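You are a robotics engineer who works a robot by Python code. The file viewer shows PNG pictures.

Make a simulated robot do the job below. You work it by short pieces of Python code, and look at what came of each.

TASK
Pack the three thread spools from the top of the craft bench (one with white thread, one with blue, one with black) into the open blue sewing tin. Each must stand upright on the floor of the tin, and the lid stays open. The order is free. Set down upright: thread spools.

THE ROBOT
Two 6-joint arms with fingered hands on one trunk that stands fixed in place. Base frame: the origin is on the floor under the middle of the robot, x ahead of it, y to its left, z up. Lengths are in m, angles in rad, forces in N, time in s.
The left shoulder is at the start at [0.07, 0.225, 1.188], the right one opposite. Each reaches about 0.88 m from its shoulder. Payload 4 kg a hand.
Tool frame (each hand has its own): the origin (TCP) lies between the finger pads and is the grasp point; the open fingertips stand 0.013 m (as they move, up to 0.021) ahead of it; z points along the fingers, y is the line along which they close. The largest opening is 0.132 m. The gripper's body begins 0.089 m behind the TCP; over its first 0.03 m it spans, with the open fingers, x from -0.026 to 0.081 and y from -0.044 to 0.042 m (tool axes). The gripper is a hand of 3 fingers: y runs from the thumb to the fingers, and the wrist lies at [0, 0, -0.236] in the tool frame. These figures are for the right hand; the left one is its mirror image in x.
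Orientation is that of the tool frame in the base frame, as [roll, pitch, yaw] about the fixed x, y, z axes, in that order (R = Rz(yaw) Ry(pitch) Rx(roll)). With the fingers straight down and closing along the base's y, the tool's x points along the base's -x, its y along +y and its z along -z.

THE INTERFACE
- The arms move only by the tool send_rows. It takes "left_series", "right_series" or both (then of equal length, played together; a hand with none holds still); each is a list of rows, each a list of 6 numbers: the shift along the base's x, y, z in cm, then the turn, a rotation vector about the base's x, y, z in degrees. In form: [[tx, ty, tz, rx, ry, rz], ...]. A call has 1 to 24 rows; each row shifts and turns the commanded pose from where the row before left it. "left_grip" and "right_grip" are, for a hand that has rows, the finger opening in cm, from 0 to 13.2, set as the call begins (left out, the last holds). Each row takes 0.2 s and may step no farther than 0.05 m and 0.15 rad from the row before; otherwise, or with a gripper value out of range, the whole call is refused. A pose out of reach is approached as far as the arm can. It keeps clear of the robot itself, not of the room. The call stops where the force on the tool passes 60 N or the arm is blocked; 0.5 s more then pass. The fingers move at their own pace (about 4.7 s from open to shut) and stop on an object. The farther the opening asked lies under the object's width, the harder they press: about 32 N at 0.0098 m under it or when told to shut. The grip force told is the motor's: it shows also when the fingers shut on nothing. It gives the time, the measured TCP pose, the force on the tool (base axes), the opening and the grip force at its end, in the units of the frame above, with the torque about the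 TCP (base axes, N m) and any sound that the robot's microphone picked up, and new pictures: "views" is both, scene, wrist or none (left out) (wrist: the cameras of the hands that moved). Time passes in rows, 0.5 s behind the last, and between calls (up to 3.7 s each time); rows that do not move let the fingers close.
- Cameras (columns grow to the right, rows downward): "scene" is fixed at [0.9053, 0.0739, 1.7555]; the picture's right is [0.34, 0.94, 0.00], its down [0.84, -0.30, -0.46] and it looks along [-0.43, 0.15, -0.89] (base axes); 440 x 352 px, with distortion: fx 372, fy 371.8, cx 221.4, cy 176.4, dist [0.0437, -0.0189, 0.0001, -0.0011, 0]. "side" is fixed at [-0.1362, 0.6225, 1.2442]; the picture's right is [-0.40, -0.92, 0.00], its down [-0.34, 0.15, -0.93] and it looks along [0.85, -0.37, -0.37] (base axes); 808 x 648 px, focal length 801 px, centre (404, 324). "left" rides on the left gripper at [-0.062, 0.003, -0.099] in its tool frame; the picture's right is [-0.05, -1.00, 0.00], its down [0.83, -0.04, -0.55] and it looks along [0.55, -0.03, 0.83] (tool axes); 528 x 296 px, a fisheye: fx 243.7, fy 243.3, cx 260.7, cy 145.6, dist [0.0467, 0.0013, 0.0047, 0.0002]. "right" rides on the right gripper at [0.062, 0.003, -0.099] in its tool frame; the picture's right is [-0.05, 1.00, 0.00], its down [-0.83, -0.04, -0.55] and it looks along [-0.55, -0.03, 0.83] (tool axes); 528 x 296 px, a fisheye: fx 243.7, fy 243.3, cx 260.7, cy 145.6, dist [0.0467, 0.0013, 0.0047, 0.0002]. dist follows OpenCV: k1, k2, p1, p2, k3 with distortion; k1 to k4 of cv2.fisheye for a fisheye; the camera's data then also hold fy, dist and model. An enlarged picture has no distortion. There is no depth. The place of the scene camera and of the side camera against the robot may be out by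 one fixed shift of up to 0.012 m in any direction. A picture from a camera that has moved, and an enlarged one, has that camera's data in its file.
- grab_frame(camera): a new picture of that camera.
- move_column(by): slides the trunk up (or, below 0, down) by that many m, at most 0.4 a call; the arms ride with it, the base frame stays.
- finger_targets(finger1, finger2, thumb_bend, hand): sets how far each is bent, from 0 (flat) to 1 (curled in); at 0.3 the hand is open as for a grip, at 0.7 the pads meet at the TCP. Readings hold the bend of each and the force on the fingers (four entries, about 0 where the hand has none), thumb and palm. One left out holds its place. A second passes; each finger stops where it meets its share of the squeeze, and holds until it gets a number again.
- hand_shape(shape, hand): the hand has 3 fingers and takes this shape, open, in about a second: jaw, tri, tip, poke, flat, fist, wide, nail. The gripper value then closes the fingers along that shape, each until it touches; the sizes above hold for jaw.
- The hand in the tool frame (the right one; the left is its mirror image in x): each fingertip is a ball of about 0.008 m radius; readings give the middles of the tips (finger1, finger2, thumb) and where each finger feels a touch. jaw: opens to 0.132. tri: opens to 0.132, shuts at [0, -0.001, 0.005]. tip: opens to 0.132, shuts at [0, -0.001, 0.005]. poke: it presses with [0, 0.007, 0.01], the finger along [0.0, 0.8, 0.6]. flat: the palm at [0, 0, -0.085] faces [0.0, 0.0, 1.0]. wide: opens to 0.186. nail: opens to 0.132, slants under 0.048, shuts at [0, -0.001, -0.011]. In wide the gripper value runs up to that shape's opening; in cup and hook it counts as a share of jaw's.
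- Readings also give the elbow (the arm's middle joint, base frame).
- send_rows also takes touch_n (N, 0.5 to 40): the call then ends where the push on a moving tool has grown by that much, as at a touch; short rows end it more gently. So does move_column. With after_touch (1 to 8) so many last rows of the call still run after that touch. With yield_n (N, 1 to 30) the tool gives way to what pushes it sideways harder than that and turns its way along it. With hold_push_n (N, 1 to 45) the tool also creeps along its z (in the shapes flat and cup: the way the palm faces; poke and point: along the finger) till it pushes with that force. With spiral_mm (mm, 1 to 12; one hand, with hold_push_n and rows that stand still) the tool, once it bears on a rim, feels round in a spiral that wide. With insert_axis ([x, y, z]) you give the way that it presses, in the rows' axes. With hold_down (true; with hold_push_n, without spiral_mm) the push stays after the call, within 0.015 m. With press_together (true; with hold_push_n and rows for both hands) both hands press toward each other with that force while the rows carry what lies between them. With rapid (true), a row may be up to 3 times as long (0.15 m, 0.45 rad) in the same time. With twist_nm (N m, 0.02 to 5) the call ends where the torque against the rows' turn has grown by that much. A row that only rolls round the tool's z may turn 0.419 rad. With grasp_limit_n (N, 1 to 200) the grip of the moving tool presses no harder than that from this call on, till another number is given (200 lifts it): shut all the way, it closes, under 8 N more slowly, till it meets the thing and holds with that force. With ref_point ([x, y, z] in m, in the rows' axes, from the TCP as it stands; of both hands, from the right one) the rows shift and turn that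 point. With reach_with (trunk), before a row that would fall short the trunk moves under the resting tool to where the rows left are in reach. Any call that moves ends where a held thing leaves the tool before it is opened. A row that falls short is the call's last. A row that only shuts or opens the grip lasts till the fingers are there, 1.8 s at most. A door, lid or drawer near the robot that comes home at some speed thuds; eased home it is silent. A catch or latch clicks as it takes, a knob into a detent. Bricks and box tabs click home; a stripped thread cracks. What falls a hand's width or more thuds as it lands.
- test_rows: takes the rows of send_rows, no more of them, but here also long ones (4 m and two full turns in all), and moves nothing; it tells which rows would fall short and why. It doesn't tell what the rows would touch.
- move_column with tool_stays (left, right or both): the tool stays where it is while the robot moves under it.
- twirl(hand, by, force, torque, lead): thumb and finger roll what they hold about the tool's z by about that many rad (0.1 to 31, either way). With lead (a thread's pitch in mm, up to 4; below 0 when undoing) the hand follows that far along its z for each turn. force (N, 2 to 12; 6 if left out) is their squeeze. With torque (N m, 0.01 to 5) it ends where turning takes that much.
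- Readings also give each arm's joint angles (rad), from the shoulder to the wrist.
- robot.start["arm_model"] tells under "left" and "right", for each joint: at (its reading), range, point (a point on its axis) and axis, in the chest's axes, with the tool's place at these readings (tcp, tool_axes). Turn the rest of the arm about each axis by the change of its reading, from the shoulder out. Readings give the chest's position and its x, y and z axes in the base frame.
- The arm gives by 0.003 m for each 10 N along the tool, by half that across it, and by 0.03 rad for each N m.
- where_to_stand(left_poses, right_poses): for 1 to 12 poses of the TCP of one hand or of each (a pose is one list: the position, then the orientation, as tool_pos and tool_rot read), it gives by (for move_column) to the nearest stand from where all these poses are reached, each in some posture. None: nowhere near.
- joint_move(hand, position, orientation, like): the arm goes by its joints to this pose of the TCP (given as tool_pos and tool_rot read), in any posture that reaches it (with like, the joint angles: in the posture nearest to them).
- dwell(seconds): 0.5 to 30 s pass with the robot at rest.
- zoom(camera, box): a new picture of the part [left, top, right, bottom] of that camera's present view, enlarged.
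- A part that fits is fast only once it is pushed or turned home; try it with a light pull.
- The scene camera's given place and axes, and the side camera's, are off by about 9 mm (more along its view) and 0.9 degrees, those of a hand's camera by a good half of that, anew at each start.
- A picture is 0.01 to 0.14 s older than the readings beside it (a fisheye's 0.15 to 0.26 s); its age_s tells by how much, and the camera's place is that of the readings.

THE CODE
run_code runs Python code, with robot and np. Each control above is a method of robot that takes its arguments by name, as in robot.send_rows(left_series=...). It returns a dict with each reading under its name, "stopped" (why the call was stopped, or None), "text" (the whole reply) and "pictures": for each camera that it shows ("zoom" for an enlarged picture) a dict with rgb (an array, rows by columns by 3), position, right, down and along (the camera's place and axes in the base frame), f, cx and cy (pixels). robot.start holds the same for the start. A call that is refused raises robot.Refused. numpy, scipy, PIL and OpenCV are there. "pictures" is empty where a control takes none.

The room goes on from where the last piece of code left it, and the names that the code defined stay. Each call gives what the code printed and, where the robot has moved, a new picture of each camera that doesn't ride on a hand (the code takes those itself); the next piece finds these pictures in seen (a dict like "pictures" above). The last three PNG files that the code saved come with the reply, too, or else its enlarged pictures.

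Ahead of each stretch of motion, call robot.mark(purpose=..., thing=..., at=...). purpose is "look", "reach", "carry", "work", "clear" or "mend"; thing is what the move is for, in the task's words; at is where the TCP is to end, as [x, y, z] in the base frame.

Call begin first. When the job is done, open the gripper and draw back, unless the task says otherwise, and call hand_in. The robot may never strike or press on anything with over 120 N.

Request:
begin()

```text
The code runs in /workdir/runs/start0.
time: 0.0
left_tool_pos: [0.4351, 0.4418, 1.0011]
left_tool_rot: [3.129, -0.035, 3.135]
left_wrist_force: [0.3, 0.5, -0.3]
left_wrist_torque: [-0.02, 0.0, 0.01]
left_width: 0.132
left_gripper_force: 0.1
left_shape: jaw
left_bend: [0.3, 0.3, 0.3]
left_finger forces: [0.0, 0.0, 0.0, 0.1, 0.0, 0.1]
left_fingertips: [[-0.0118, 0.0746, 0.0046], [0.011, 0.0739, 0.0052], [-0.0001, -0.0737, 0.0039]]
left_joint angles: [2.995, 1.103, 0.0, 1.922, 1.96, 1.295, -1.251]
left_elbow: [0.1213, 0.5126, 1.3284]
right_tool_pos: [0.6587, -0.2253, 0.9402]
right_tool_rot: [3.141, -0.002, -3.141]
right_wrist_force: [-0.3, 0.2, -0.8]
right_wrist_torque: [0.01, -0.02, 0.05]
right_width: 0.1319
right_gripper_force: 0.1
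right_shape: jaw
right_bend: [0.3, 0.3, 0.3]
right_finger forces: [0.0, 0.0, 0.0, 0.0, 0.0, 0.0]
right_fingertips: [[0.0122, 0.0738, 0.0047], [-0.0116, 0.0741, 0.0049], [0.0006, -0.0748, 0.0048]]
right_joint angles: [2.15, 0.0, 0.0, 1.169, 0.0, -0.965, -1.571]
right_elbow: [0.3562, -0.2256, 1.3388]
trunk travel left (down, up): [-0.721, 0.119]
chest position: [0.0231, 0.0001, 1.1878]
chest axes: [[0.9998, 0.0, -0.0191], [0.0, 1.0, -0.0001], [0.0191, 0.0001, 0.9998]]
at 0 s; pictures: scene, side
```

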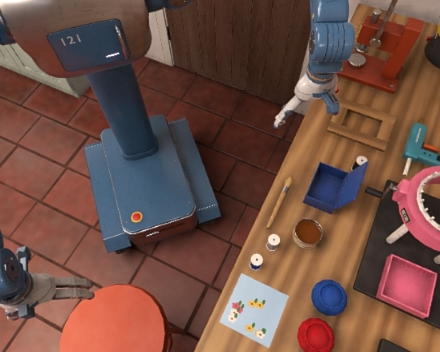

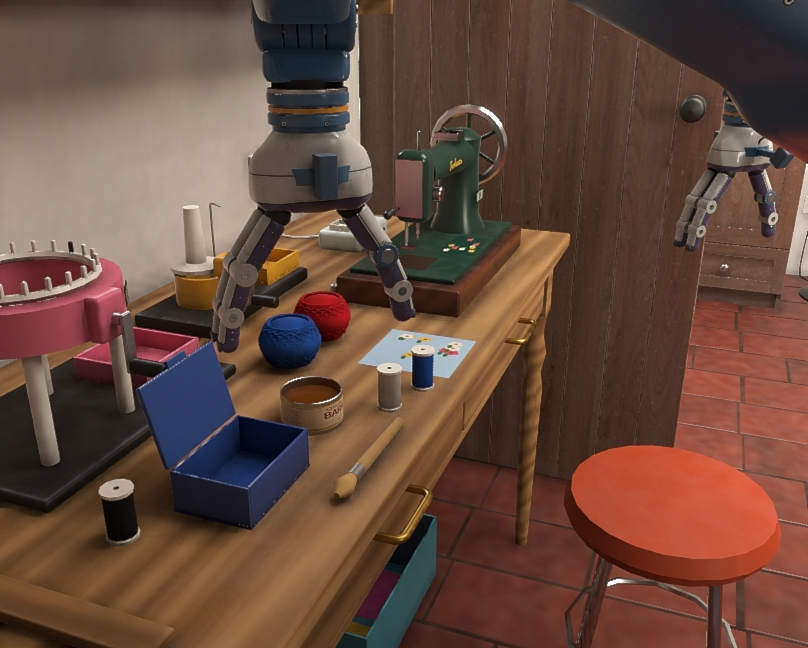

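```python
import json
print(robot.start.keys())
for k,v in robot.start['pictures'].items():
    print(k,{a:b for a,b in v.items() if a!='rgb'})
print(robot.start['arm_model'])
from PIL import Image
z1=robot.zoom(camera='scene',box=[230,140,390,280])['pictures']['zoom']
z2=robot.zoom(camera='side',box=[80,320,330,560])['pictures']['zoom']
z3=robot.zoom(camera='side',box=[260,300,480,480])['pictures']['zoom']
for z in (z1,z2,z3): print({a:(b if a!='rgb' else b.shape) for a,b in z.items()})
```

```text
dict_keys(['stopped', 'text', 'time', 'left_tool_pos', 'left_tool_rot', 'left_wrist_force', 'left_wrist_torque', 'left_width', 'left_gripper_force', 'left_shape', 'left_bend', 'left_finger forces', 'left_fingertips', 'left_joint angles', 'left_elbow', 'right_tool_pos', 'right_tool_rot', 'right_wrist_force', 'right_wrist_torque', 'right_width', 'right_gripper_force', 'right_shape', 'right_bend', 'right_finger forces', 'right_fingertips', 'right_joint angles', 'right_elbow', 'trunk travel left (down, up)', 'chest position', 'chest axes', 'pictures', 'arm_model'])
scene {'position': array([0.9053, 0.0739, 1.7555]), 'right': array([0.3352, 0.9422, 0.    ]), 'down': array([ 0.8368, -0.2977, -0.4595]), 'along': array([-0.433 ,  0.154 , -0.8882]), 'f': 372.0, 'cx': 221.4, 'cy': 176.4, 'fy': 371.8, 'dist': array([ 0.0437, -0.0189,  0.0001, -0.0011,  0.    ]), 'model': 'radial', 'age_s': 0.081}
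right {'position': array([ 0.5967, -0.2217,  1.0392]), 'right': array([ 0.052 ,  0.9986, -0.0015]), 'down': array([ 0.8315, -0.0425,  0.5538]), 'along': array([ 0.5531, -0.0301, -0.8326]), 'f': 243.7, 'cx': 260.7, 'cy': 145.6, 'fy': 243.3, 'dist': array([0.0467, 0.0013, 0.0047, 0.0002]), 'model': 'fisheye', 'age_s': 0.182}
left {'position': array([0.5006, 0.4464, 1.1001]), 'right': array([ 0.0445, -0.999 , -0.0137]), 'down': array([-0.8117, -0.0442,  0.5825]), 'along': array([-0.5825, -0.0148, -0.8127]), 'f': 243.7, 'cx': 260.7, 'cy': 145.6, 'fy': 243.3, 'dist': array([0.0467, 0.0013, 0.0047, 0.0002]), 'model': 'fisheye', 'age_s': 0.227}
side {'position': array([-0.1362,  0.6225,  1.2442]), 'right': array([-0.4029, -0.9152,  0.    ]), 'down': array([-0.3408,  0.15  , -0.9281]), 'along': array([ 0.8494, -0.3739, -0.3724]), 'f': 801.4, 'cx': 404.0, 'cy': 324.0, 'age_s': 0.124}
{'left': {'at': [2.99568, 1.10287, 0.0, 1.92143, 1.96, 1.29451, -1.2507], 'range': [[-1.15192, 2.96706], [-0.40143, 2.56563], [0.0, 0.0], [0.03491, 2.51327], [-2.86234, 2.86234], [-2.00713, 2.00713], [-3.00197, 3.00197]], 'point': [[0.0472, 0.1549, 0.0014], [0.0472, 0.2249, 0.0014], [0.0528, 0.3113, 0.0447], [0.0954, 0.5128, 0.1419], [0.1999, 0.5068, 0.1255], [0.3967, 0.4406, 0.0667], [0.397, 0.4412, 0.0117]], 'axis': [[0.0, -1.0, -0.0001], [-0.992, 0.0, 0.1265], [0.0, 0.0, 0.0], [-0.1129, 0.4511, -0.8853], [-0.912, 0.3066, 0.2725], [0.322, 0.9466, 0.0126], [-0.0043, -0.0119, 0.9999]], 'slides': [False, False, False, False, False, False, False], 'tcp': [0.3978, 0.4434, -0.1696], 'tool_axes': [[-1.0, 0.0078, -0.0042], [0.0077, 0.9999, 0.0119], [0.0043, 0.0119, -0.9999]]}, 'right': {'at': [2.15094, 0.0, 0.0, 1.16902, 0.0, -0.96464, -1.5708], 'range': [[-1.15192, 2.96706], [-0.40143, 2.56563], [0.0, 0.0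], [0.03491, 2.51327], [-2.86234, 2.86234], [-2.00713, 2.00713], [-3.00197, 3.00197]], 'point': [[0.0472, -0.1551, 0.0013], [0.0472, -0.2251, 0.0013], [0.1272, -0.2251, 0.0559], [0.3305, -0.2251, 0.1585], [0.4322, -0.2251, 0.1289], [0.614, -0.2251, 0.0125], [0.616, -0.2251, -0.0425]], 'axis': [[0.0, -1.0, -0.0001], [0.564, 0.0001, -0.8258], [0.0, 0.0, 0.0], [0.0, 1.0, 0.0001], [0.842, 0.0001, -0.5395], [0.0, -1.0, 0.0], [0.0363, 0.0, -0.9993]], 'slides': [False, False, False, False, False, False, False], 'tcp': [0.6226, -0.2251, -0.2237], 'tool_axes': [[-0.9993, 0.0, -0.0363], [0.0, 1.0, 0.0], [0.0363, 0.0, -0.9993]]}}
{'position': array([0.9053, 0.0739, 1.7555]), 'right': array([0.3352, 0.9422, 0.    ]), 'down': array([ 0.8368, -0.2977, -0.4595]), 'along': array([-0.433 ,  0.154 , -0.8882]), 'f': 934.0, 'cx': -1.1, 'cy': 91.3, 'age_s': 0.081, 'rgb': (351, 440, 3)}
{'position': array([-0.1362,  0.6225,  1.2442]), 'right': array([-0.4029, -0.9152,  0.    ]), 'down': array([-0.3408,  0.15  , -0.9281]), 'along': array([ 0.8494, -0.3739, -0.3724]), 'f': 2163.7, 'cx': 941.3, 'cy': 10.8, 'age_s': 0.124, 'rgb': (648, 808, 3)}
{'position': array([-0.1362,  0.6225,  1.2442]), 'right': array([-0.4029, -0.9152,  0.    ]), 'down': array([-0.3408,  0.15  , -0.9281]), 'along': array([ 0.8494, -0.3739, -0.3724]), 'f': 2885.0, 'cx': 526.4, 'cy': 86.4, 'age_s': 0.124, 'rgb': (648, 808, 3)}
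at 0 s; pictures: 002_zoom.png, 003_zoom.png, 004_zoom.png
```

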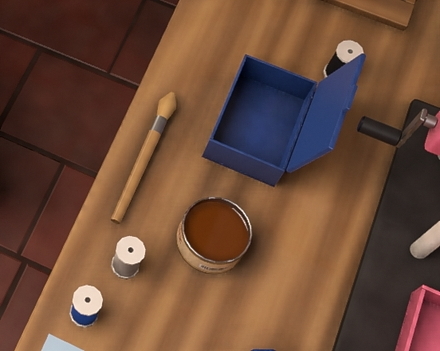

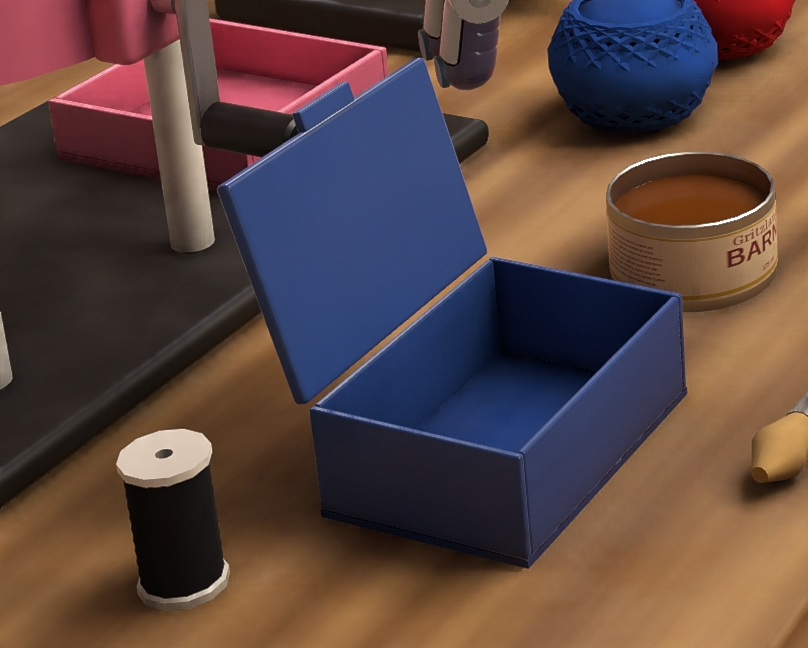

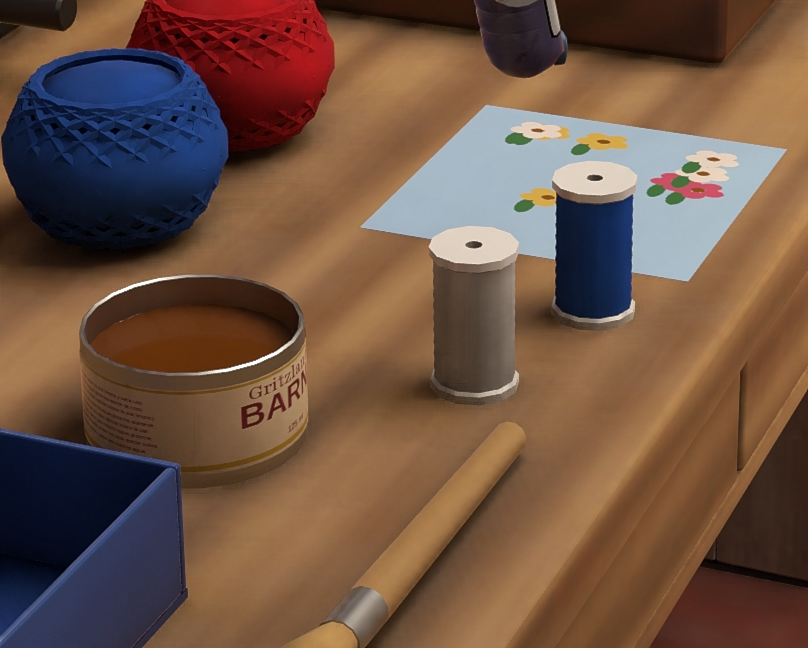

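```python
L0=robot.grab_frame(camera='left')['pictures']['left']
Image.fromarray(L0['rgb']).resize((1056,592),Image.LANCZOS).save('L0.png')
z4=robot.zoom(camera='scene',box=[295,145,380,220])['pictures']['zoom']
z5=robot.zoom(camera='scene',box=[235,215,320,283])['pictures']['zoom']
Image.fromarray(z4['rgb']).resize((z4['rgb'].shape[1]*2,z4['rgb'].shape[0]*2),Image.LANCZOS).save('z4.png')
Image.fromarray(z5['rgb']).resize((z5['rgb'].shape[1]*2,z5['rgb'].shape[0]*2),Image.LANCZOS).save('z5.png')
for z in (z4,z5): print({a:(b if a!='rgb' else b.shape) for a,b in z.items()})
```

```text
{'position': array([0.9053, 0.0739, 1.7555]), 'right': array([0.3352, 0.9422, 0.    ]), 'down': array([ 0.8368, -0.2977, -0.4595]), 'along': array([-0.433 ,  0.154 , -0.8882]), 'f': 1742.5, 'cx': -321.5, 'cy': 146.8, 'age_s': 0.081, 'rgb': (351, 440, 3)}
{'position': array([0.9053, 0.0739, 1.7555]), 'right': array([0.3352, 0.9422, 0.    ]), 'down': array([ 0.8368, -0.2977, -0.4595]), 'along': array([-0.433 ,  0.154 , -0.8882]), 'f': 1925.2, 'cx': -69.7, 'cy': -199.2, 'age_s': 0.081, 'rgb': (351, 440, 3)}
at 0 s; pictures: L0.png, z4.png, z5.png
```

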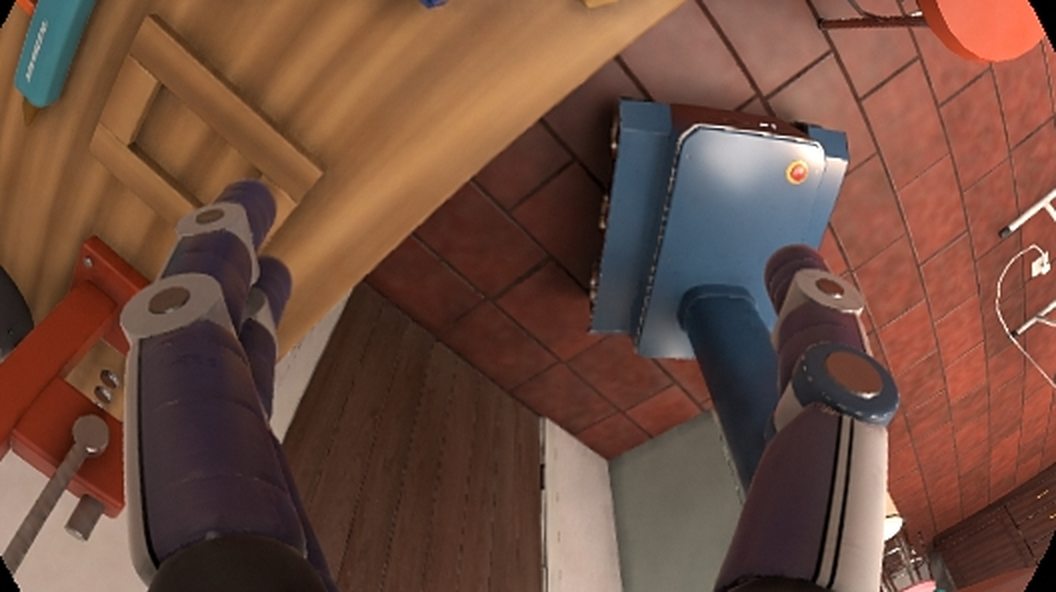

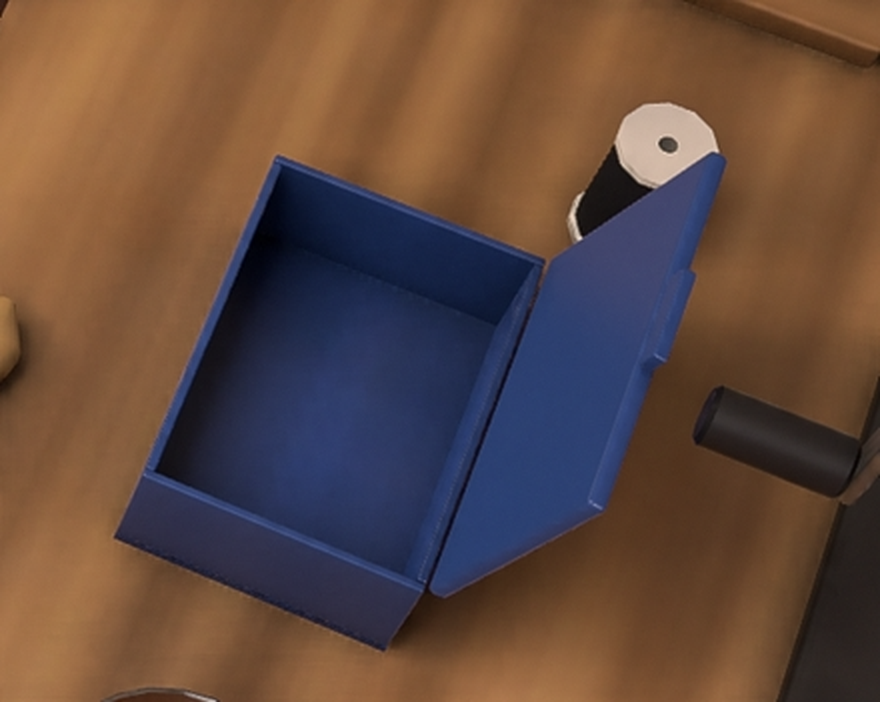

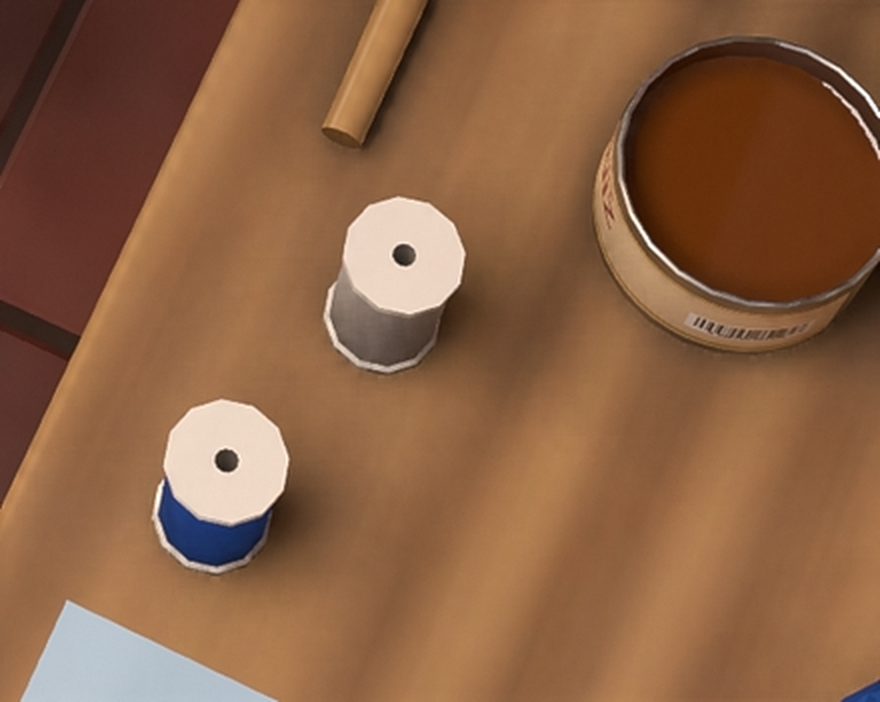

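```python
import cv2
from scipy.spatial.transform import Rotation as Rot
np.set_printoptions(precision=4,suppress=True)
def ray(c,u,v):
    if c.get('model')=='fisheye':
        K=np.array([[c['f'],0,c['cx']],[0,c['fy'],c['cy']],[0,0,1.]])
        x,y=cv2.fisheye.undistortPoints(np.array([[[u,v]]],float),K,np.array(c['dist'],float))[0,0]
    elif c.get('model')=='radial':
        K=np.array([[c['f'],0,c['cx']],[0,c['fy'],c['cy']],[0,0,1.]])
        x,y=cv2.undistortPoints(np.array([[[u,v]]],float),K,np.array(c['dist'],float))[0,0]
    else:
        x=(u-c['cx'])/c['f'];y=(v-c['cy'])/c['f']
    d=np.array(c['right'])*x+np.array(c['down'])*y+np.array(c['along'])
    return np.array(c['position']),d/np.linalg.norm(d)
def proj(c,p):
    q=np.array(p)-c['position']; X=np.array([q@c['right'],q@c['down'],q@c['along']])
    if c.get('model')=='fisheye':
        K=np.array([[c['f'],0,c['cx']],[0,c['fy'],c['cy']],[0,0,1.]])
        return cv2.fisheye.projectPoints(X.reshape(1,1,3),np.zeros(3),np.zeros(3),K,np.array(c['dist'],float))[0][0,0]
    if c.get('model')=='radial':
        K=np.array([[c['f'],0,c['cx']],[0,c['fy'],c['cy']],[0,0,1.]])
        return cv2.projectPoints(X.reshape(1,1,3),np.zeros(3),np.zeros(3),K,np.array(c['dist'],float))[0][0,0]
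    return np.array([c['f']*X[0]/X[2]+c['cx'],c['f']*X[1]/X[2]+c['cy']])
def tri(rs):
    A=np.zeros((3,3));b=np.zeros(3)
    for o,d in rs:
        M=np.eye(3)-np.outer(d,d);A+=M;b+=M@o
    p=np.linalg.solve(A,b)
    return p,[np.linalg.norm(np.cross(p-o,d)) for o,d in rs]
def onz(r,z):
    o,d=r;return o+d*(z-o[2])/d[2]
pairs={
'black':((z4,668/2,145/2),(z2,164,454)),
'white':((z5,404/2,255/2),(z3,473.5,244.5)),
'blue':((z5,227/2,460/2),(z3,594.5,177.5)),
'tin_near_front':((z4,277/2,156/2),(z2,523,455)),
'tin_near_hinge':((z4,545/2,260/2),(z2,311,407)),
'tin_far_front':((z4,145/2,473/2),(z2,681,294)),
'tin_far_hinge':((z4,423/2,588/2),(z2,492,258)),
'tin_far_front_bot':((z4,115/2,539/2),(z2,687,392)),
'lid_near':((z4,720/2,154/2),(z2,219,186)),
'lid_far':((z4,598/2,508/2),(z2,421,59)),
}
for k,(a,b) in pairs.items():
    print(k,*tri([ray(*a),ray(*b)]))
z6=robot.zoom(camera='scene',box=[265,70,350,138])['pictures']['zoom']
z7=robot.zoom(camera='side',box=[190,180,430,370])['pictures']['zoom']
S=robot.start
def tips(r,h):
    R=Rot.from_euler('xyz',r[h+'_tool_rot']).as_matrix()
    return [np.array(r[h+'_tool_pos'])+R@np.array(t) for t in r[h+'_fingertips']]
from PIL import ImageDraw
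def show(c,pts,name,s=2):
    im=Image.fromarray(c['rgb']).resize((c['rgb'].shape[1]*s,c['rgb'].shape[0]*s),Image.LANCZOS)
    d=ImageDraw.Draw(im)
    for p in pts:
        u,v=proj(c,p)*s
        d.ellipse([u-3,v-3,u+3,v+3],outline=(0,255,0))
    im.save(name)
show(z6,tips(S,'left'),'a.png');show(z7,tips(S,'left'),'b.png',1)
```

```text
black [0.5418 0.618  0.8356] [np.float64(0.006949993465293599), np.float64(0.006949993465293563)]
white [0.6715 0.2928 0.8383] [np.float64(0.006064460654145403), np.float64(0.006064460654145428)]
blue [0.7042 0.2328 0.8386] [np.float64(0.005770886532401496), np.float64(0.005770886532401598)]
tin_near_front [0.5016 0.5067 0.8295] [np.float64(0.008119194722790777), np.float64(0.008119194722791002)]
tin_near_hinge [0.5617 0.5673 0.8295] [np.float64(0.007006206995397176), np.float64(0.00700620699539711)]
tin_far_front [0.5843 0.4236 0.8303] [np.float64(0.007260277933157118), np.float64(0.007260277933157239)]
tin_far_hinge [0.6443 0.4834 0.8299] [np.float64(0.006733306605162963), np.float64(0.006733306605163068)]
tin_far_front_bot [0.5855 0.423  0.7853] [np.float64(0.007333965694356631), np.float64(0.00733396569435642)]
lid_near [0.5797 0.5855 0.9124] [np.float64(0.0057440579851045824), np.float64(0.0057440579851046475)]
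lid_far [0.663  0.5003 0.9127] [np.float64(0.0064227905757443735), np.float64(0.006422790575744185)]
at 0 s; pictures: a.png, b.png
```

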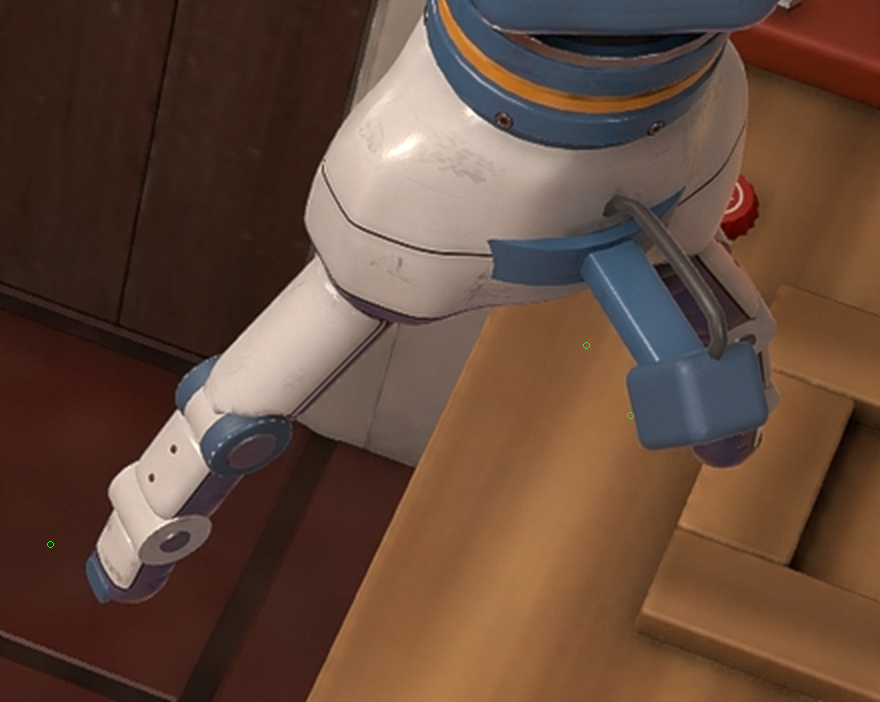

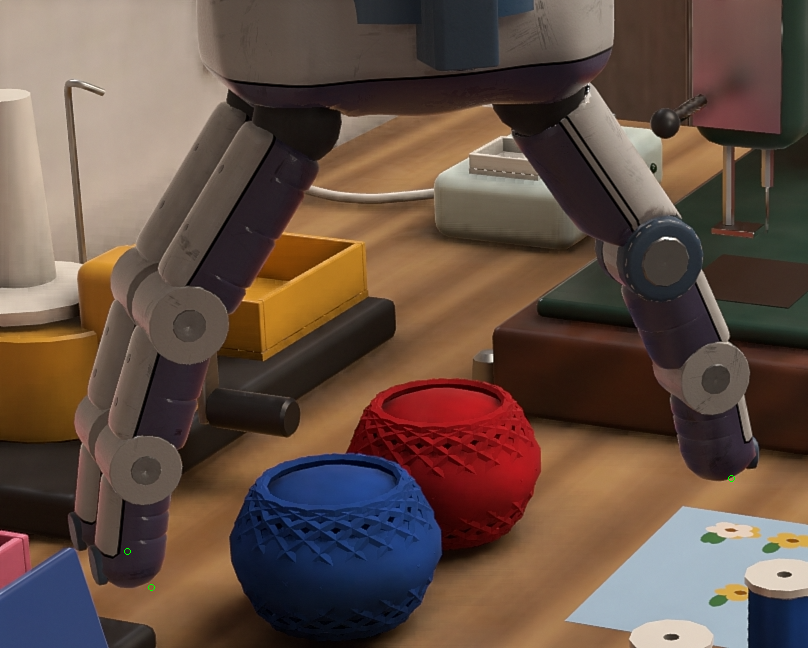

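```python
z8=robot.zoom(camera='scene',box=[30,255,115,323])['pictures']['zoom']
z9=robot.zoom(camera='side',box=[655,140,805,260])['pictures']['zoom']
show(z8,tips(S,'right'),'a.png');show(z9,tips(S,'right'),'b.png',1)
R0=robot.grab_frame(camera='right')['pictures']['right']
show(R0,tips(S,'right')+[[0.6715,0.2928,0.8383],[0.7042,0.2328,0.8386]],'c.png',2)
```

```text
at 0 s; pictures: a.png, b.png, c.png
```

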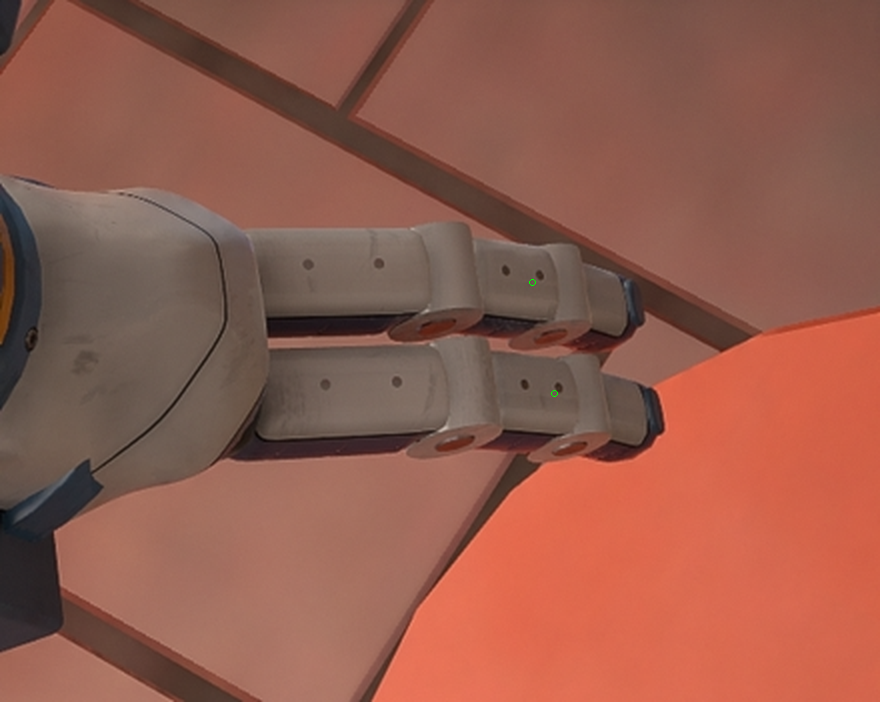

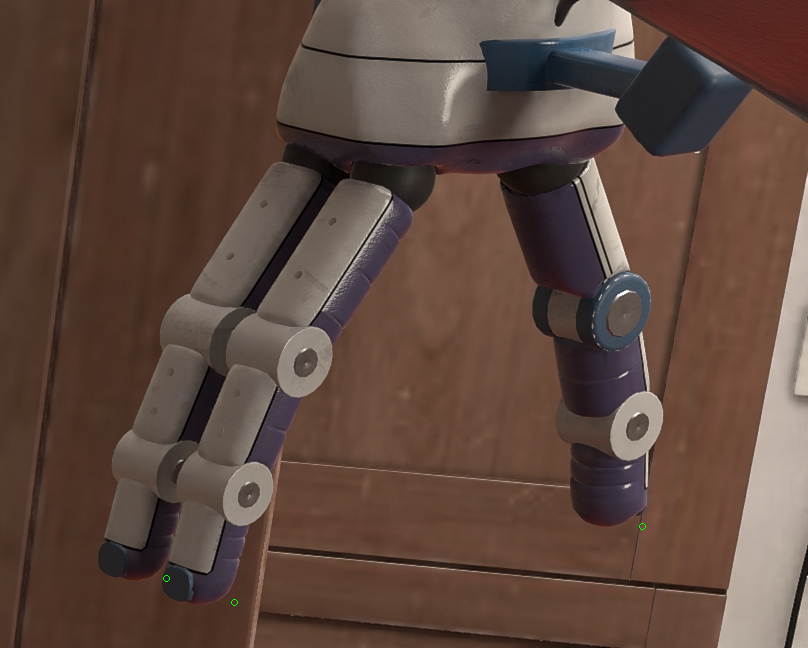

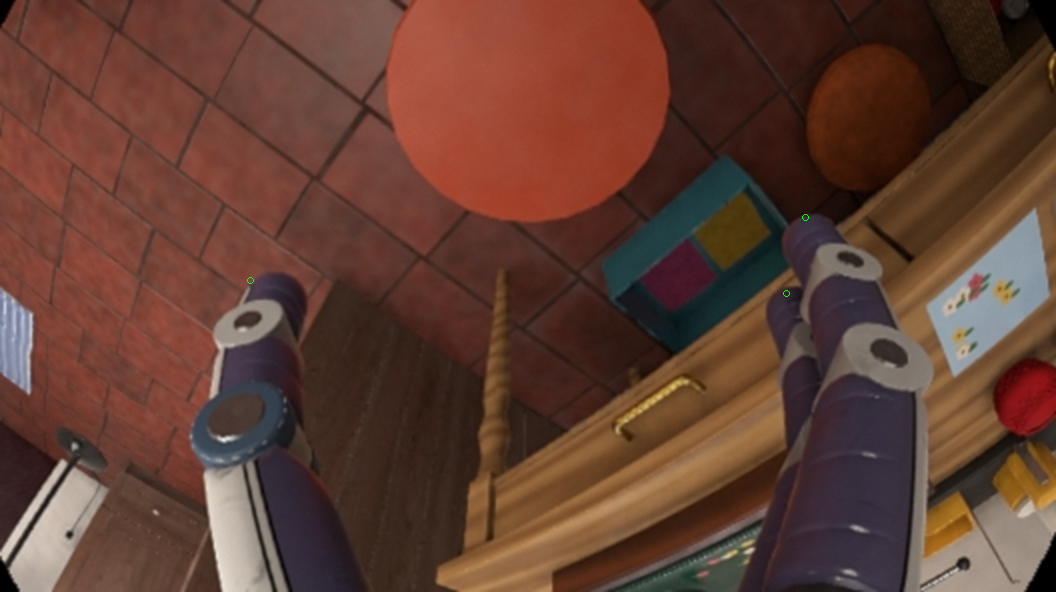

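```python
from scipy.optimize import least_squares
def corr(c,d):
    c2=dict(c);R=Rot.from_rotvec(d[3:]).as_matrix()
    c2['position']=np.array(c['position'])+d[:3]
    for k in('right','down','along'): c2[k]=R@np.array(c[k])
    return c2
TL=tips(S,'left');TR=tips(S,'right')
known=[(0,z6,135/2,570/2,TL[2]),(0,z6,725/2,436/2,TL[0]),(1,z7,713,449,TL[2]),(1,z7,133,555,TL[1]),
(0,z8,603/2,315/2,TR[0]),(0,z8,620/2,427/2,TR[1]),(1,z9,608,493,TR[2]),(1,z9,205,571,TR[0]),(1,z9,138,548,TR[1])]
for i,c,u,v,p in known: print(proj(c,p),u,v)
names=list(pairs)
P0=np.array([tri([ray(*a),ray(*b)])[0] for a,b in pairs.values()])
def rerr(c,u,v,p):
    o,d=ray(c,u,v); return np.cross(p-o,d)
def res(x):
    D=x[:12].reshape(2,6);P=x[12:].reshape(-1,3);r=[]
    for d in D: r+=list(d[:3]/0.009)+list(d[3:]/0.01)
    for i,c,u,v,p in known: r+=list(rerr(corr(c,D[i]),u,v,p)/0.0015)
    for (a,b),p in zip(pairs.values(),P):
        r+=list(rerr(corr(a[0],D[0]),a[1],a[2],p)/0.0007)+list(rerr(corr(b[0],D[1]),b[1],b[2],p)/0.0007)
    r+=[(P[0,2]-P[1,2])/0.001,(P[1,2]-P[2,2])/0.001]
    r+=list((P[3:7,2]-P[3:7,2].mean())/0.0007)
    r+=list((P[5,:2]-P[7,:2])/0.001)
    return np.array(r)
sol=least_squares(res,np.r_[np.zeros(12),P0.ravel()],x_scale=0.01)
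D=sol.x[:12].reshape(2,6);P=dict(zip(names,sol.x[12:].reshape(-1,3)))
print(D,sol.cost)
for k in P: print(k,P[k])
print(np.round(res(sol.x),1))
```

```text
[ 25.3089 272.0863] 67.5 285.0
[315.2316 207.7771] 362.5 218.0
[731.8237 478.7282] 713 449
[151.4089 587.3029] 133 555
[266.4208 141.4785] 301.5 157.5
[277.4619 196.7643] 310.0 213.5
[642.6479 526.0048] 608 493
[234.8918 602.7211] 205 571
[166.3386 578.8888] 138 548
[[-0.0083 -0.0045 -0.006  -0.0072  0.0067  0.0094]
 [-0.002   0.0005 -0.006  -0.0004  0.0016 -0.0063]] 5.468788230010986
black [0.5249 0.6083 0.8333]
white [0.6579 0.285  0.8335]
blue [0.6911 0.2251 0.8336]
tin_near_front [0.4863 0.498  0.8264]
tin_near_hinge [0.5454 0.5581 0.8265]
tin_far_front [0.5699 0.4153 0.8264]
tin_far_hinge [0.6284 0.475  0.8262]
tin_far_front_bot [0.5705 0.4147 0.7818]
lid_near [0.5628 0.5767 0.9084]
lid_far [0.6469 0.4924 0.9079]
[-0.9 -0.5 -0.7 -0.7  0.7  0.9 -0.2  0.1 -0.7 -0.   0.2 -0.6 -0.2 -0.3
 -0.   0.5  0.3 -0.1  0.  -0.1  0.1 -0.1 -0.2 -0.1  0.3 -0.3 -0.  -0.2
 -0.1  0.1 -0.1 -0.2  0.3  0.1  0.2 -0.2  0.1  0.2 -0.4 -0.2 -0.1  0.
  0.1  0.1  0.1 -0.4  0.2  0.1  0.1 -0.2  0.4 -0.3  0.2  0.1  0.1 -0.2
  0.4  0.5 -0.1 -0.3 -0.3  0.2 -0.5 -0.   0.1  0.1  0.  -0.1  0.   0.4
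  0.3 -0.   0.1  0.2 -0.   0.1 -0.1 -0.1 -0.   0.3 -0.2 -0.3 -0.4 -0.
 -0.1 -0.2 -0.1 -0.7  0.1  0.3  0.3 -0.4  0.6  0.7 -0.1 -0.3 -0.2  0.3
 -0.6 -0.2 -0.1  0.1  0.1  0.  -0.2 -0.6  0.5]
at 0 s; pictures: none, as the robot has not moved
```

```python
sc=lambda c:corr(c,D[0]); sd=lambda c:corr(c,D[1])
def onplane(r,p0,n):
    o,d=r;return o+d*((p0-o)@n)/(d@n)
def pose(r,h='left'): return np.array(r[h+'_tool_pos']),Rot.from_euler('xyz',r[h+'_tool_rot']).as_matrix()
p,R=pose(S)
for nm,u,v,x in [('fPIP',189,325,.024),('fDIP',146,470,.023),('fbase',298,125,.012),('tPIP',664,258,.014),('tDIP',716,378,.012),('tbase',540,100,0)]:
    q=onplane(ray(sd(z7),u,v),p+R[:,0]*x,R[:,0]);print(nm,R.T@(q-p))
print('crank tip',tri([ray(sc(z4),708/2,416/2),ray(sd(z7),290,416)]))
print('can top',tri([ray(sc(z1),217,229),ray(sd(z3),193,326)]))
# spool dims
for nm,a,b in [('white',(342,255),(466,257)),('blue',(164,460),(290,462))]:
    print(nm,np.linalg.norm(onz(ray(sc(z5),a[0]/2,a[1]/2),.8335)-onz(ray(sc(z5),b[0]/2,b[1]/2),.8335)))
print('black',np.linalg.norm(onz(ray(sd(z2),116,463),.8333)-onz(ray(sd(z2),212,446),.8333)))
print('thread',np.linalg.norm(onz(ray(sd(z3),433,320),.807)-onz(ray(sd(z3),516,320),.807)))
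C=np.mean([P[k] for k in names[3:7]],0)
U=(P['tin_far_front']+P['tin_far_hinge']-P['tin_near_front']-P['tin_near_hinge'])/2;V=(P['tin_near_hinge']+P['tin_far_hinge']-P['tin_near_front']-P['tin_far_front'])/2
print(C,U,np.linalg.norm(U),V,np.linalg.norm(V))
def Rdown(psi): return Rot.from_euler('z',psi,degrees=True).as_matrix()@np.diag([-1.,1,-1])
def delta(p0,R0,p1,R1): return list((np.array(p1)-p0)*100)+list(Rot.from_matrix(R1@R0.T).as_rotvec(degrees=True))
for psi in (-45,45,90,135,170):
    pts=[P['black']+[0,0,.13],P['black'],P['black']+[0,0,.13],C+[0,0,.1],C,C+[0,0,.1],P['blue']+[0,0,.08],P['blue']]
    rows=[];pp,RR=p,R
    for q in pts:
        rows.append(delta(pp,RR,q,Rdown(psi)));pp,RR=q,Rdown(psi)
    print(psi,robot.test_rows(left_series=rows)['text'])
zz=robot.zoom(camera='scene',box=[290,90,440,260])
zz=robot.zoom(camera='side',box=[0,220,330,600])
```

```text
fPIP [ 0.024   0.0602 -0.0508]
fDIP [ 0.023   0.0717 -0.019 ]
fbase [ 0.012   0.0306 -0.0896]
tPIP [ 0.014  -0.0549 -0.0508]
tDIP [ 0.012  -0.069  -0.0189]
tbase [ 0.     -0.03   -0.0878]
crank tip (array([0.6403, 0.4602, 0.9634]), [np.float64(0.040172855362560836), np.float64(0.040172855362560884)])
can top (array([0.6632, 0.381 , 0.8207]), [np.float64(2.338136148595933e-05), np.float64(2.3381361486009768e-05)])
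white 0.03046199917813476
blue 0.03022072249959179
black 0.030210551121678114
thread 0.027643638490698876
[0.5575 0.4866 0.8264] [ 0.0833 -0.083  -0.0001] 0.11758733629670458 [ 0.0588  0.0599 -0.0001] 0.08394162971039862
-45 left hand would fall short: row 7, 8 (row 7: joint 4 at its end (1 is at the shoulder); short by 0.203 m and 0.0 rad; another posture of the arm reaches the last pose; with reach_with the robot looks for a place from which the rows are in reach)
left fingertips at the last pose, as now bent (base frame): [[0.752, 0.271, 0.83], [0.735, 0.288, 0.83], [0.638, 0.174, 0.831]]
45 left hand would fall short: row 7, 8 (row 7: joint 4 at its end (1 is at the shoulder); short by 0.197 m and 0.0 rad; another posture of the arm reaches the last pose; with reach_with the robot looks for a place from which the rows are in reach)
left fingertips at the last pose, as now bent (base frame): [[0.647, 0.288, 0.83], [0.63, 0.271, 0.83], [0.744, 0.174, 0.831]]
90 left hand would fall short: row 7, 8 (row 7: joint 4 at its end (1 is at the shoulder); short by 0.197 m and 0.0 rad; no clear posture reaches the last pose from here; it does with the tool turned by [-0.192, -0.192, 0.0] rad about the base axes; with reach_with the robot looks for a place from which the rows are in reach)
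left fingertips at the last pose, as now bent (base frame): [[0.617, 0.239, 0.83], [0.617, 0.215, 0.83], [0.766, 0.227, 0.831]]
135 left hand would fall short: row 7, 8 (row 7: joint 4 at its end (1 is at the shoulder); short by 0.197 m and 0.0 rad; another posture of the arm reaches the last pose; with reach_with the robot looks for a place from which the rows are in reach)
left fingertips at the last pose, as now bent (base frame): [[0.63, 0.183, 0.83], [0.647, 0.166, 0.83], [0.744, 0.28, 0.831]]
170 left hand would fall short: row 7, 8 (row 7: joint 4 at its end (1 is at the shoulder); short by 0.198 m and 0.017 rad; another posture of the arm reaches the last pose; with reach_with the robot looks for a place from which the rows are in reach)
left fingertips at the last pose, as now bent (base frame): [[0.666, 0.156, 0.83], [0.69, 0.152, 0.83], [0.704, 0.301, 0.831]]
at 0 s; pictures: scene, side, 018_zoom.png, 019_zoom.png
```

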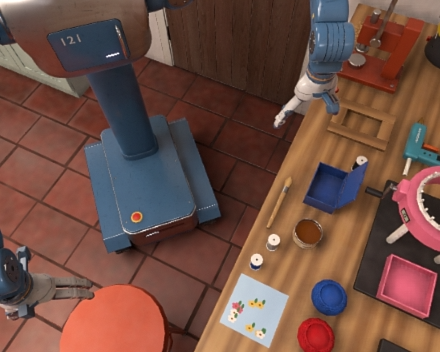

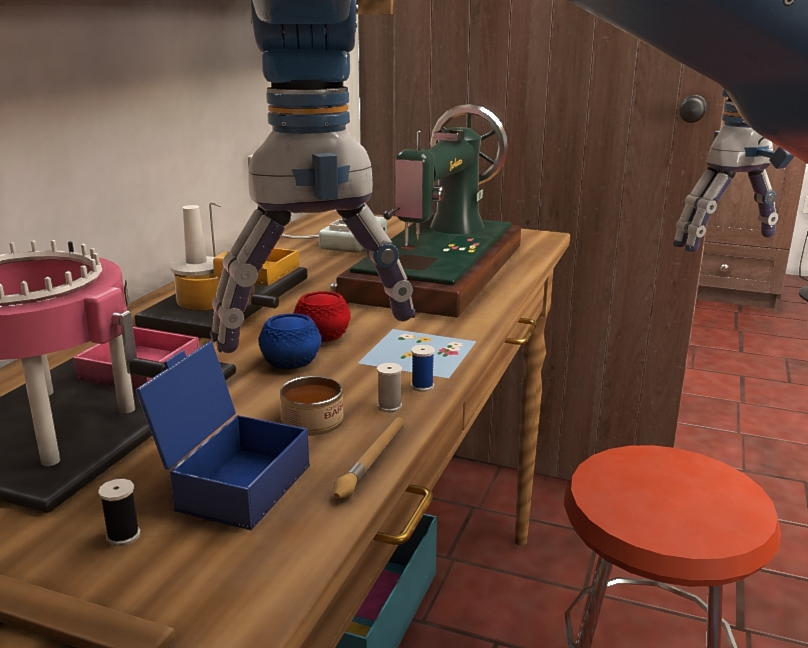

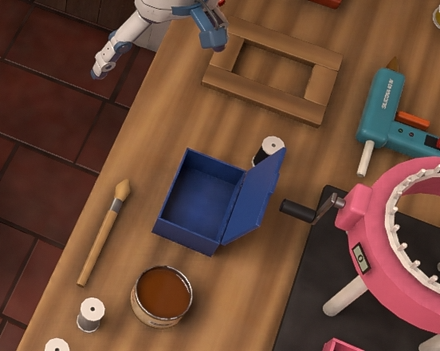

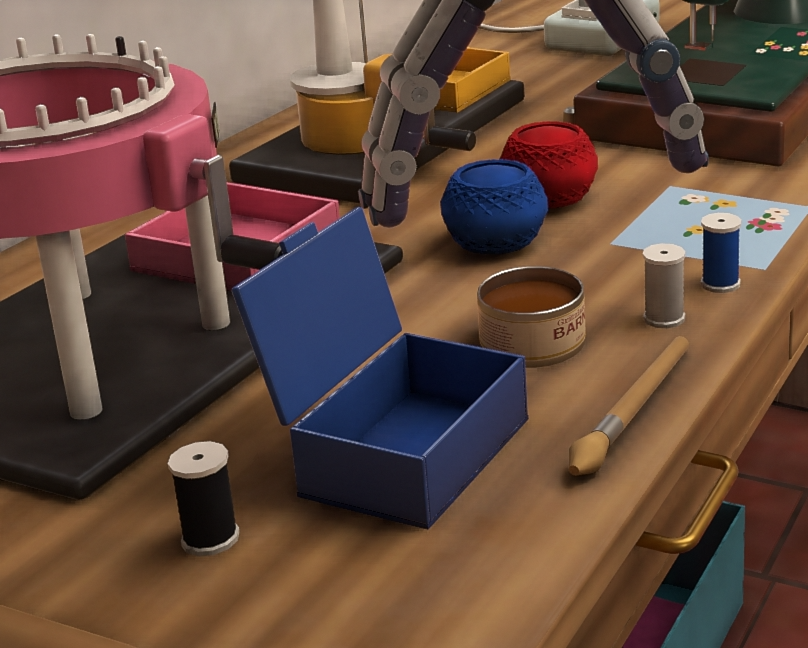

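```python
print('crank tip',tri([ray(sc(z4),708/2,416/2),ray(sd(z2),290,134)]))
AM=S['arm_model']['left']
def fk(q,r=S,all=False):
    T=np.eye(4);pts=[]
    for i in range(7):
        a=np.array(AM['axis'][i]);pt=np.array(AM['point'][i])
        pts.append(T[:3,:3]@pt+T[:3,3])
        if np.linalg.norm(a)<.5: continue
        Rj=Rot.from_rotvec(a/np.linalg.norm(a)*(q[i]-AM['at'][i])).as_matrix()
        Tj=np.eye(4);Tj[:3,:3]=Rj;Tj[:3,3]=pt-Rj@pt;T=T@Tj
    pc=T[:3,:3]@np.array(AM['tcp'])+T[:3,3];Rc=T[:3,:3]@np.array(AM['tool_axes']).T
    Cx=np.array(r['chest axes']).T;c0=np.array(r['chest position'])
    if all: return [c0+Cx@x for x in pts+[pc]]
    return c0+Cx@pc,Cx@Rc
q0=np.array(S['left_joint angles']);print(fk(q0),pose(S))
lo=np.array(AM['range'])[:,0];hi=np.array(AM['range'])[:,1]
def ik(p,R,qs,r=S,dz=0):
    def f(q):
        a,b=fk(q,r);return np.r_[a+[0,0,dz]-p,.3*Rot.from_matrix(b@R.T).as_rotvec(),q[2]]
    s=least_squares(f,qs);return s.x,np.linalg.norm(s.fun)
for dz in (0,-0.1):
  for nm,q in [('black',P['black']),('tin',C),('white',P['white']),('blue',P['blue'])]:
    for h in (0,.14):
        for psi,j7 in ((135,-2),(-45,1)):
            s,e=ik(q+[0,0,h],Rdown(psi),np.array([2.2,.7,0,1.2,-.8,-1.3,j7]),dz=dz)
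            print(dz,nm,h,psi,np.round(s,2),round(e,4),'OK' if np.all((s>=lo-1e-4)&(s<=hi+1e-4)) else 'X')
```

```text
crank tip (array([0.6283, 0.5438, 0.8929]), [np.float64(0.0019308354285893056), np.float64(0.0019308354285894522)])
(array([0.4172, 0.4433, 1.0103]), array([[-0.9999,  0.0087, -0.0162],
       [ 0.0086,  0.9999,  0.0118],
       [ 0.0163,  0.0116, -0.9998]])) (array([0.4351, 0.4418, 1.0011]), array([[-0.9994,  0.007 , -0.0349],
       [ 0.0066,  0.9999,  0.0128],
       [ 0.035 ,  0.0126, -0.9993]]))
0 black 0 135 [ 1.88  0.77  0.    0.86 -0.26 -0.95 -2.94] 0.0 OK
0 black 0 -45 [ 1.88  0.77 -0.    0.86 -0.26 -0.95  0.2 ] 0.0 OK
0 black 0.14 135 [ 2.26  0.81  0.    0.96 -0.52 -1.18 -2.82] 0.0 OK
0 black 0.14 -45 [ 2.26  0.81  0.    0.96 -0.52 -1.18  0.32] 0.0 OK
0 tin 0 135 [ 1.98  0.58  0.    1.17 -0.32 -0.78 -2.67] 0.0 OK
0 tin 0 -45 [ 1.98  0.58  0.    1.17 -0.32 -0.78  0.47] 0.0 OK
0 tin 0.14 135 [ 2.32  0.62  0.    1.26 -0.48 -1.02 -2.57] 0.0 OK
0 tin 0.14 -45 [ 2.32  0.62  0.    1.26 -0.49 -1.02  0.57] 0.0 OK
0 white 0 135 [ 1.82  0.11  0.    0.9  -0.03 -0.92 -2.44] 0.0 OK
0 white 0 -45 [ 1.82  0.11  0.    0.9  -0.03 -0.92  0.7 ] 0.0 OK
0 white 0.14 135 [ 2.1   0.12  0.    0.99 -0.07 -1.11 -2.43] 0.0 OK
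0 white 0.14 -45 [ 2.1   0.12  0.    0.99 -0.07 -1.11  0.72] 0.0 OK
0 blue 0 135 [ 1.66 -0.   -0.    0.55 -0.   -1.1  -2.36] 0.0 OK
0 blue 0 -45 [ 1.66 -0.    0.    0.55 -0.   -1.1   0.79] 0.0 OK
0 blue 0.14 135 [ 1.96 -0.    0.    0.71 -0.   -1.25 -2.36] 0.0 OK
0 blue 0.14 -45 [ 1.96 -0.    0.    0.71 -0.   -1.25  0.79] 0.0 OK
-0.1 black 0 135 [ 2.17  0.81  0.    0.96 -0.48 -1.1  -2.84] 0.0 OK
-0.1 black 0 -45 [ 2.17  0.81  0.    0.96 -0.48 -1.1   0.3 ] 0.0 OK
-0.1 black 0.14 135 [ 2.39  0.77  0.    0.86 -0.54 -1.4  -2.83] 0.0 OK
-0.1 black 0.14 -45 [ 2.39  0.77  0.    0.86 -0.54 -1.4   0.31] 0.0 OK
-0.1 tin 0 135 [ 2.24  0.62 -0.    1.25 -0.46 -0.94 -2.58] 0.0 OK
-0.1 tin 0 -45 [ 2.24  0.62 -0.    1.25 -0.46 -0.94  0.56] 0.0 OK
-0.1 tin 0.14 135 [ 2.48  0.59  0.    1.18 -0.48 -1.24 -2.58] 0.0 OK
-0.1 tin 0.14 -45 [ 2.48  0.59  0.    1.18 -0.48 -1.24  0.56] 0.0 OK
-0.1 white 0 135 [ 2.04  0.12  0.    0.99 -0.06 -1.04 -2.43] 0.0 OK
-0.1 white 0 -45 [ 2.04  0.12  0.    1.   -0.06 -1.04  0.71] 0.0 OK
-0.1 white 0.14 135 [ 2.22  0.11  0.    0.89 -0.07 -1.32 -2.43] 0.0 OK
-0.1 white 0.14 -45 [ 2.22  0.11  0.    0.89 -0.07 -1.32  0.71] 0.0 OK
-0.1 blue 0 135 [ 1.89 -0.    0.    0.71 -0.   -1.18 -2.36] 0.0 OK
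-0.1 blue 0 -45 [ 1.89 -0.    0.    0.71 -0.   -1.18  0.79] 0.0 OK
-0.1 blue 0.14 135 [ 2.03 -0.   -0.    0.54 -0.   -1.49 -2.36] 0.0 OK
-0.1 blue 0.14 -45 [ 2.03 -0.    0.    0.54 -0.   -1.49  0.79] 0.0 OK
at 0 s; pictures: none, as the robot has not moved
```

```python
q1,_=ik(P['black']+[0,0,.15],Rdown(120),np.array([2.2,.7,0,1.2,-.8,-1.3,-2]));print(q1)
Uh=U/np.linalg.norm(U);Uh[2]=0;Vh=np.array([-Uh[1],Uh[0],0])
for t in np.linspace(0,1,9):
    a=fk(q0+(q1-q0)*t,all=True);print(round(t,2),a[-1],'v',round((a[-1]-C)@Vh,3),'elbow',a[3])
print('knit',tri([ray(sc(S['pictures']['scene']),404,185),ray(sd(S['pictures']['side']),108,296)]))
def handpts(w,F=None):
    # spheres (x,y,z,r) in the left tool frame for opening w
    e=(w-.025)/2
    f=[(.030,-.089,.011),(.0434+.47*e,-.042,.010),(.0358+.8*e,-.009,.0088),(.0205+e,.010,.0085)]
    t=[(-.030,-.089,.012),(-.040-.47*e,-.044,.011),(-.034-.8*e,-.010,.009),(-.021-e,.009,.0088)]
    if F: f,t=F(w)
    out=[]
    for ch,xs in((f,(-.012,.012)),(t,(0,))):
        ch=np.array(ch)
        for x in xs:
            for a,b in zip(ch[:-1],ch[1:]):
                for s in np.linspace(0,1,7): out.append([x,*(a+(b-a)*s)])
            for j in (1,2):
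                for dx in(-.005,.005): out.append([x+dx,*ch[j]])
            out.append([x,ch[3][0]+np.sign(ch[3][0])*.005,ch[3][1]+.005,.004])
    for y in(-.018,0,.018): out.append([0,y,-.112,.029])
    for x in(-.04,-.055,-.066): out.append([x,0,-.104,.017])
    return np.array(out)
HU,HV=.056,.039
def clear(u,v,psi,prev,H,zt=.012,detail=False):
    # tin frame: u,v, z from the rim; TCP height zt
    Rt=np.array([Uh,Vh,[0,0,1]])@Rdown(psi)
    X=(H[:,:3]-[0,.0018,0])@Rt.T+[u,v,zt];r=H[:,3]
    din=np.minimum(HU-abs(X[:,0]),HV-abs(X[:,1]))
    dw=np.where(X[:,2]>0,np.hypot(np.maximum(din,0),X[:,2]),din)-r
    n=np.array([-.955,.297]);tt=np.array([.297,.955]);Y=X[:,1:]-[.0415,0]
    s=Y@tt;dl=np.sqrt(np.maximum(Y@n,0)**2+np.maximum(np.maximum(s-.095,-s),0)**2+np.maximum(abs(X[:,0])-.06,0)**2)-r
    d={'wall':dw.min(),'lid':dl.min(),'sp_wall':min(HU-abs(u),HV-abs(v))-.0153}
    for i,(a,b) in enumerate(prev):
        d['sp%d'%i]=np.hypot(u-a,v-b)-.0306
        d['f%d'%i]=(np.hypot(np.maximum(np.hypot(X[:,0]-a,X[:,1]-b)-.0153,0),np.maximum(X[:,2]-.010,0))-r).min()
    return d if detail else min(d.values())
from scipy.optimize import differential_evolution
H=handpts(.034)
def obj(x):
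    x=x.reshape(3,3);return -min(clear(*x[i],[tuple(y[:2]) for y in x[:i]],H) for i in range(3))
for rng,seed in(((60,152),0),((60,152),1),((-190,152),0),((-190,152),1)):
    s=differential_evolution(obj,[(-.04,.04),(-.024,.024),rng]*3,seed=seed,maxiter=250,popsize=12,tol=1e-3,polish=False)
    print(-s.fun);print(s.x.reshape(3,3))
```

```text
[ 2.2806  0.8092 -0.      0.9587 -0.5307 -1.1999 -3.0805]
0.0 [0.4172 0.4433 1.0103] v -0.13 elbow [0.1213 0.5129 1.3277]
0.12 [0.5136 0.5248 1.0216] v -0.004 elbow [0.136  0.5074 1.3328]
0.25 [0.594  0.5821 1.0622] v 0.093 elbow [0.1519 0.5015 1.3361]
0.38 [0.6544 0.5996 1.1055] v 0.148 elbow [0.1688 0.4952 1.3374]
0.5 [0.6904 0.5826 1.1244] v 0.162 elbow [0.1864 0.4886 1.3366]
0.62 [0.696  0.5538 1.1055] v 0.145 elbow [0.2045 0.4815 1.3336]
0.75 [0.6672 0.5404 1.0569] v 0.116 elbow [0.2228 0.4742 1.3283]
0.88 [0.6063 0.5595 1.0055] v 0.086 elbow [0.241  0.4665 1.3206]
1.0 [0.5249 0.6083 0.9833] v 0.063 elbow [0.2587 0.4585 1.3105]
knit (array([0.6689, 0.5865, 0.966 ]), [np.float64(0.0017201656582622046), np.float64(0.0017201656582623765)])
0.002723176789068327
[[ -0.0049   0.0207  60.0133]
 [ -0.018   -0.0102  60.4637]
 [  0.0239  -0.0033 135.1325]]
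0.002721603232266707
[[ -0.0003   0.0124  66.6144]
 [ -0.0316  -0.0033 135.1188]
 [  0.031   -0.0033 135.1233]]
0.0019122583771920797
[[   0.012    -0.0206 -121.3364]
 [   0.0161    0.016    49.3465]
 [  -0.0297   -0.0008  -44.8634]]
0.0027225539259060887
[[  -0.0083    0.0193 -146.41  ]
 [  -0.0168   -0.0195   34.393 ]
 [   0.0293   -0.0033  135.1354]]
at 0 s; pictures: none, as the robot has not moved
```

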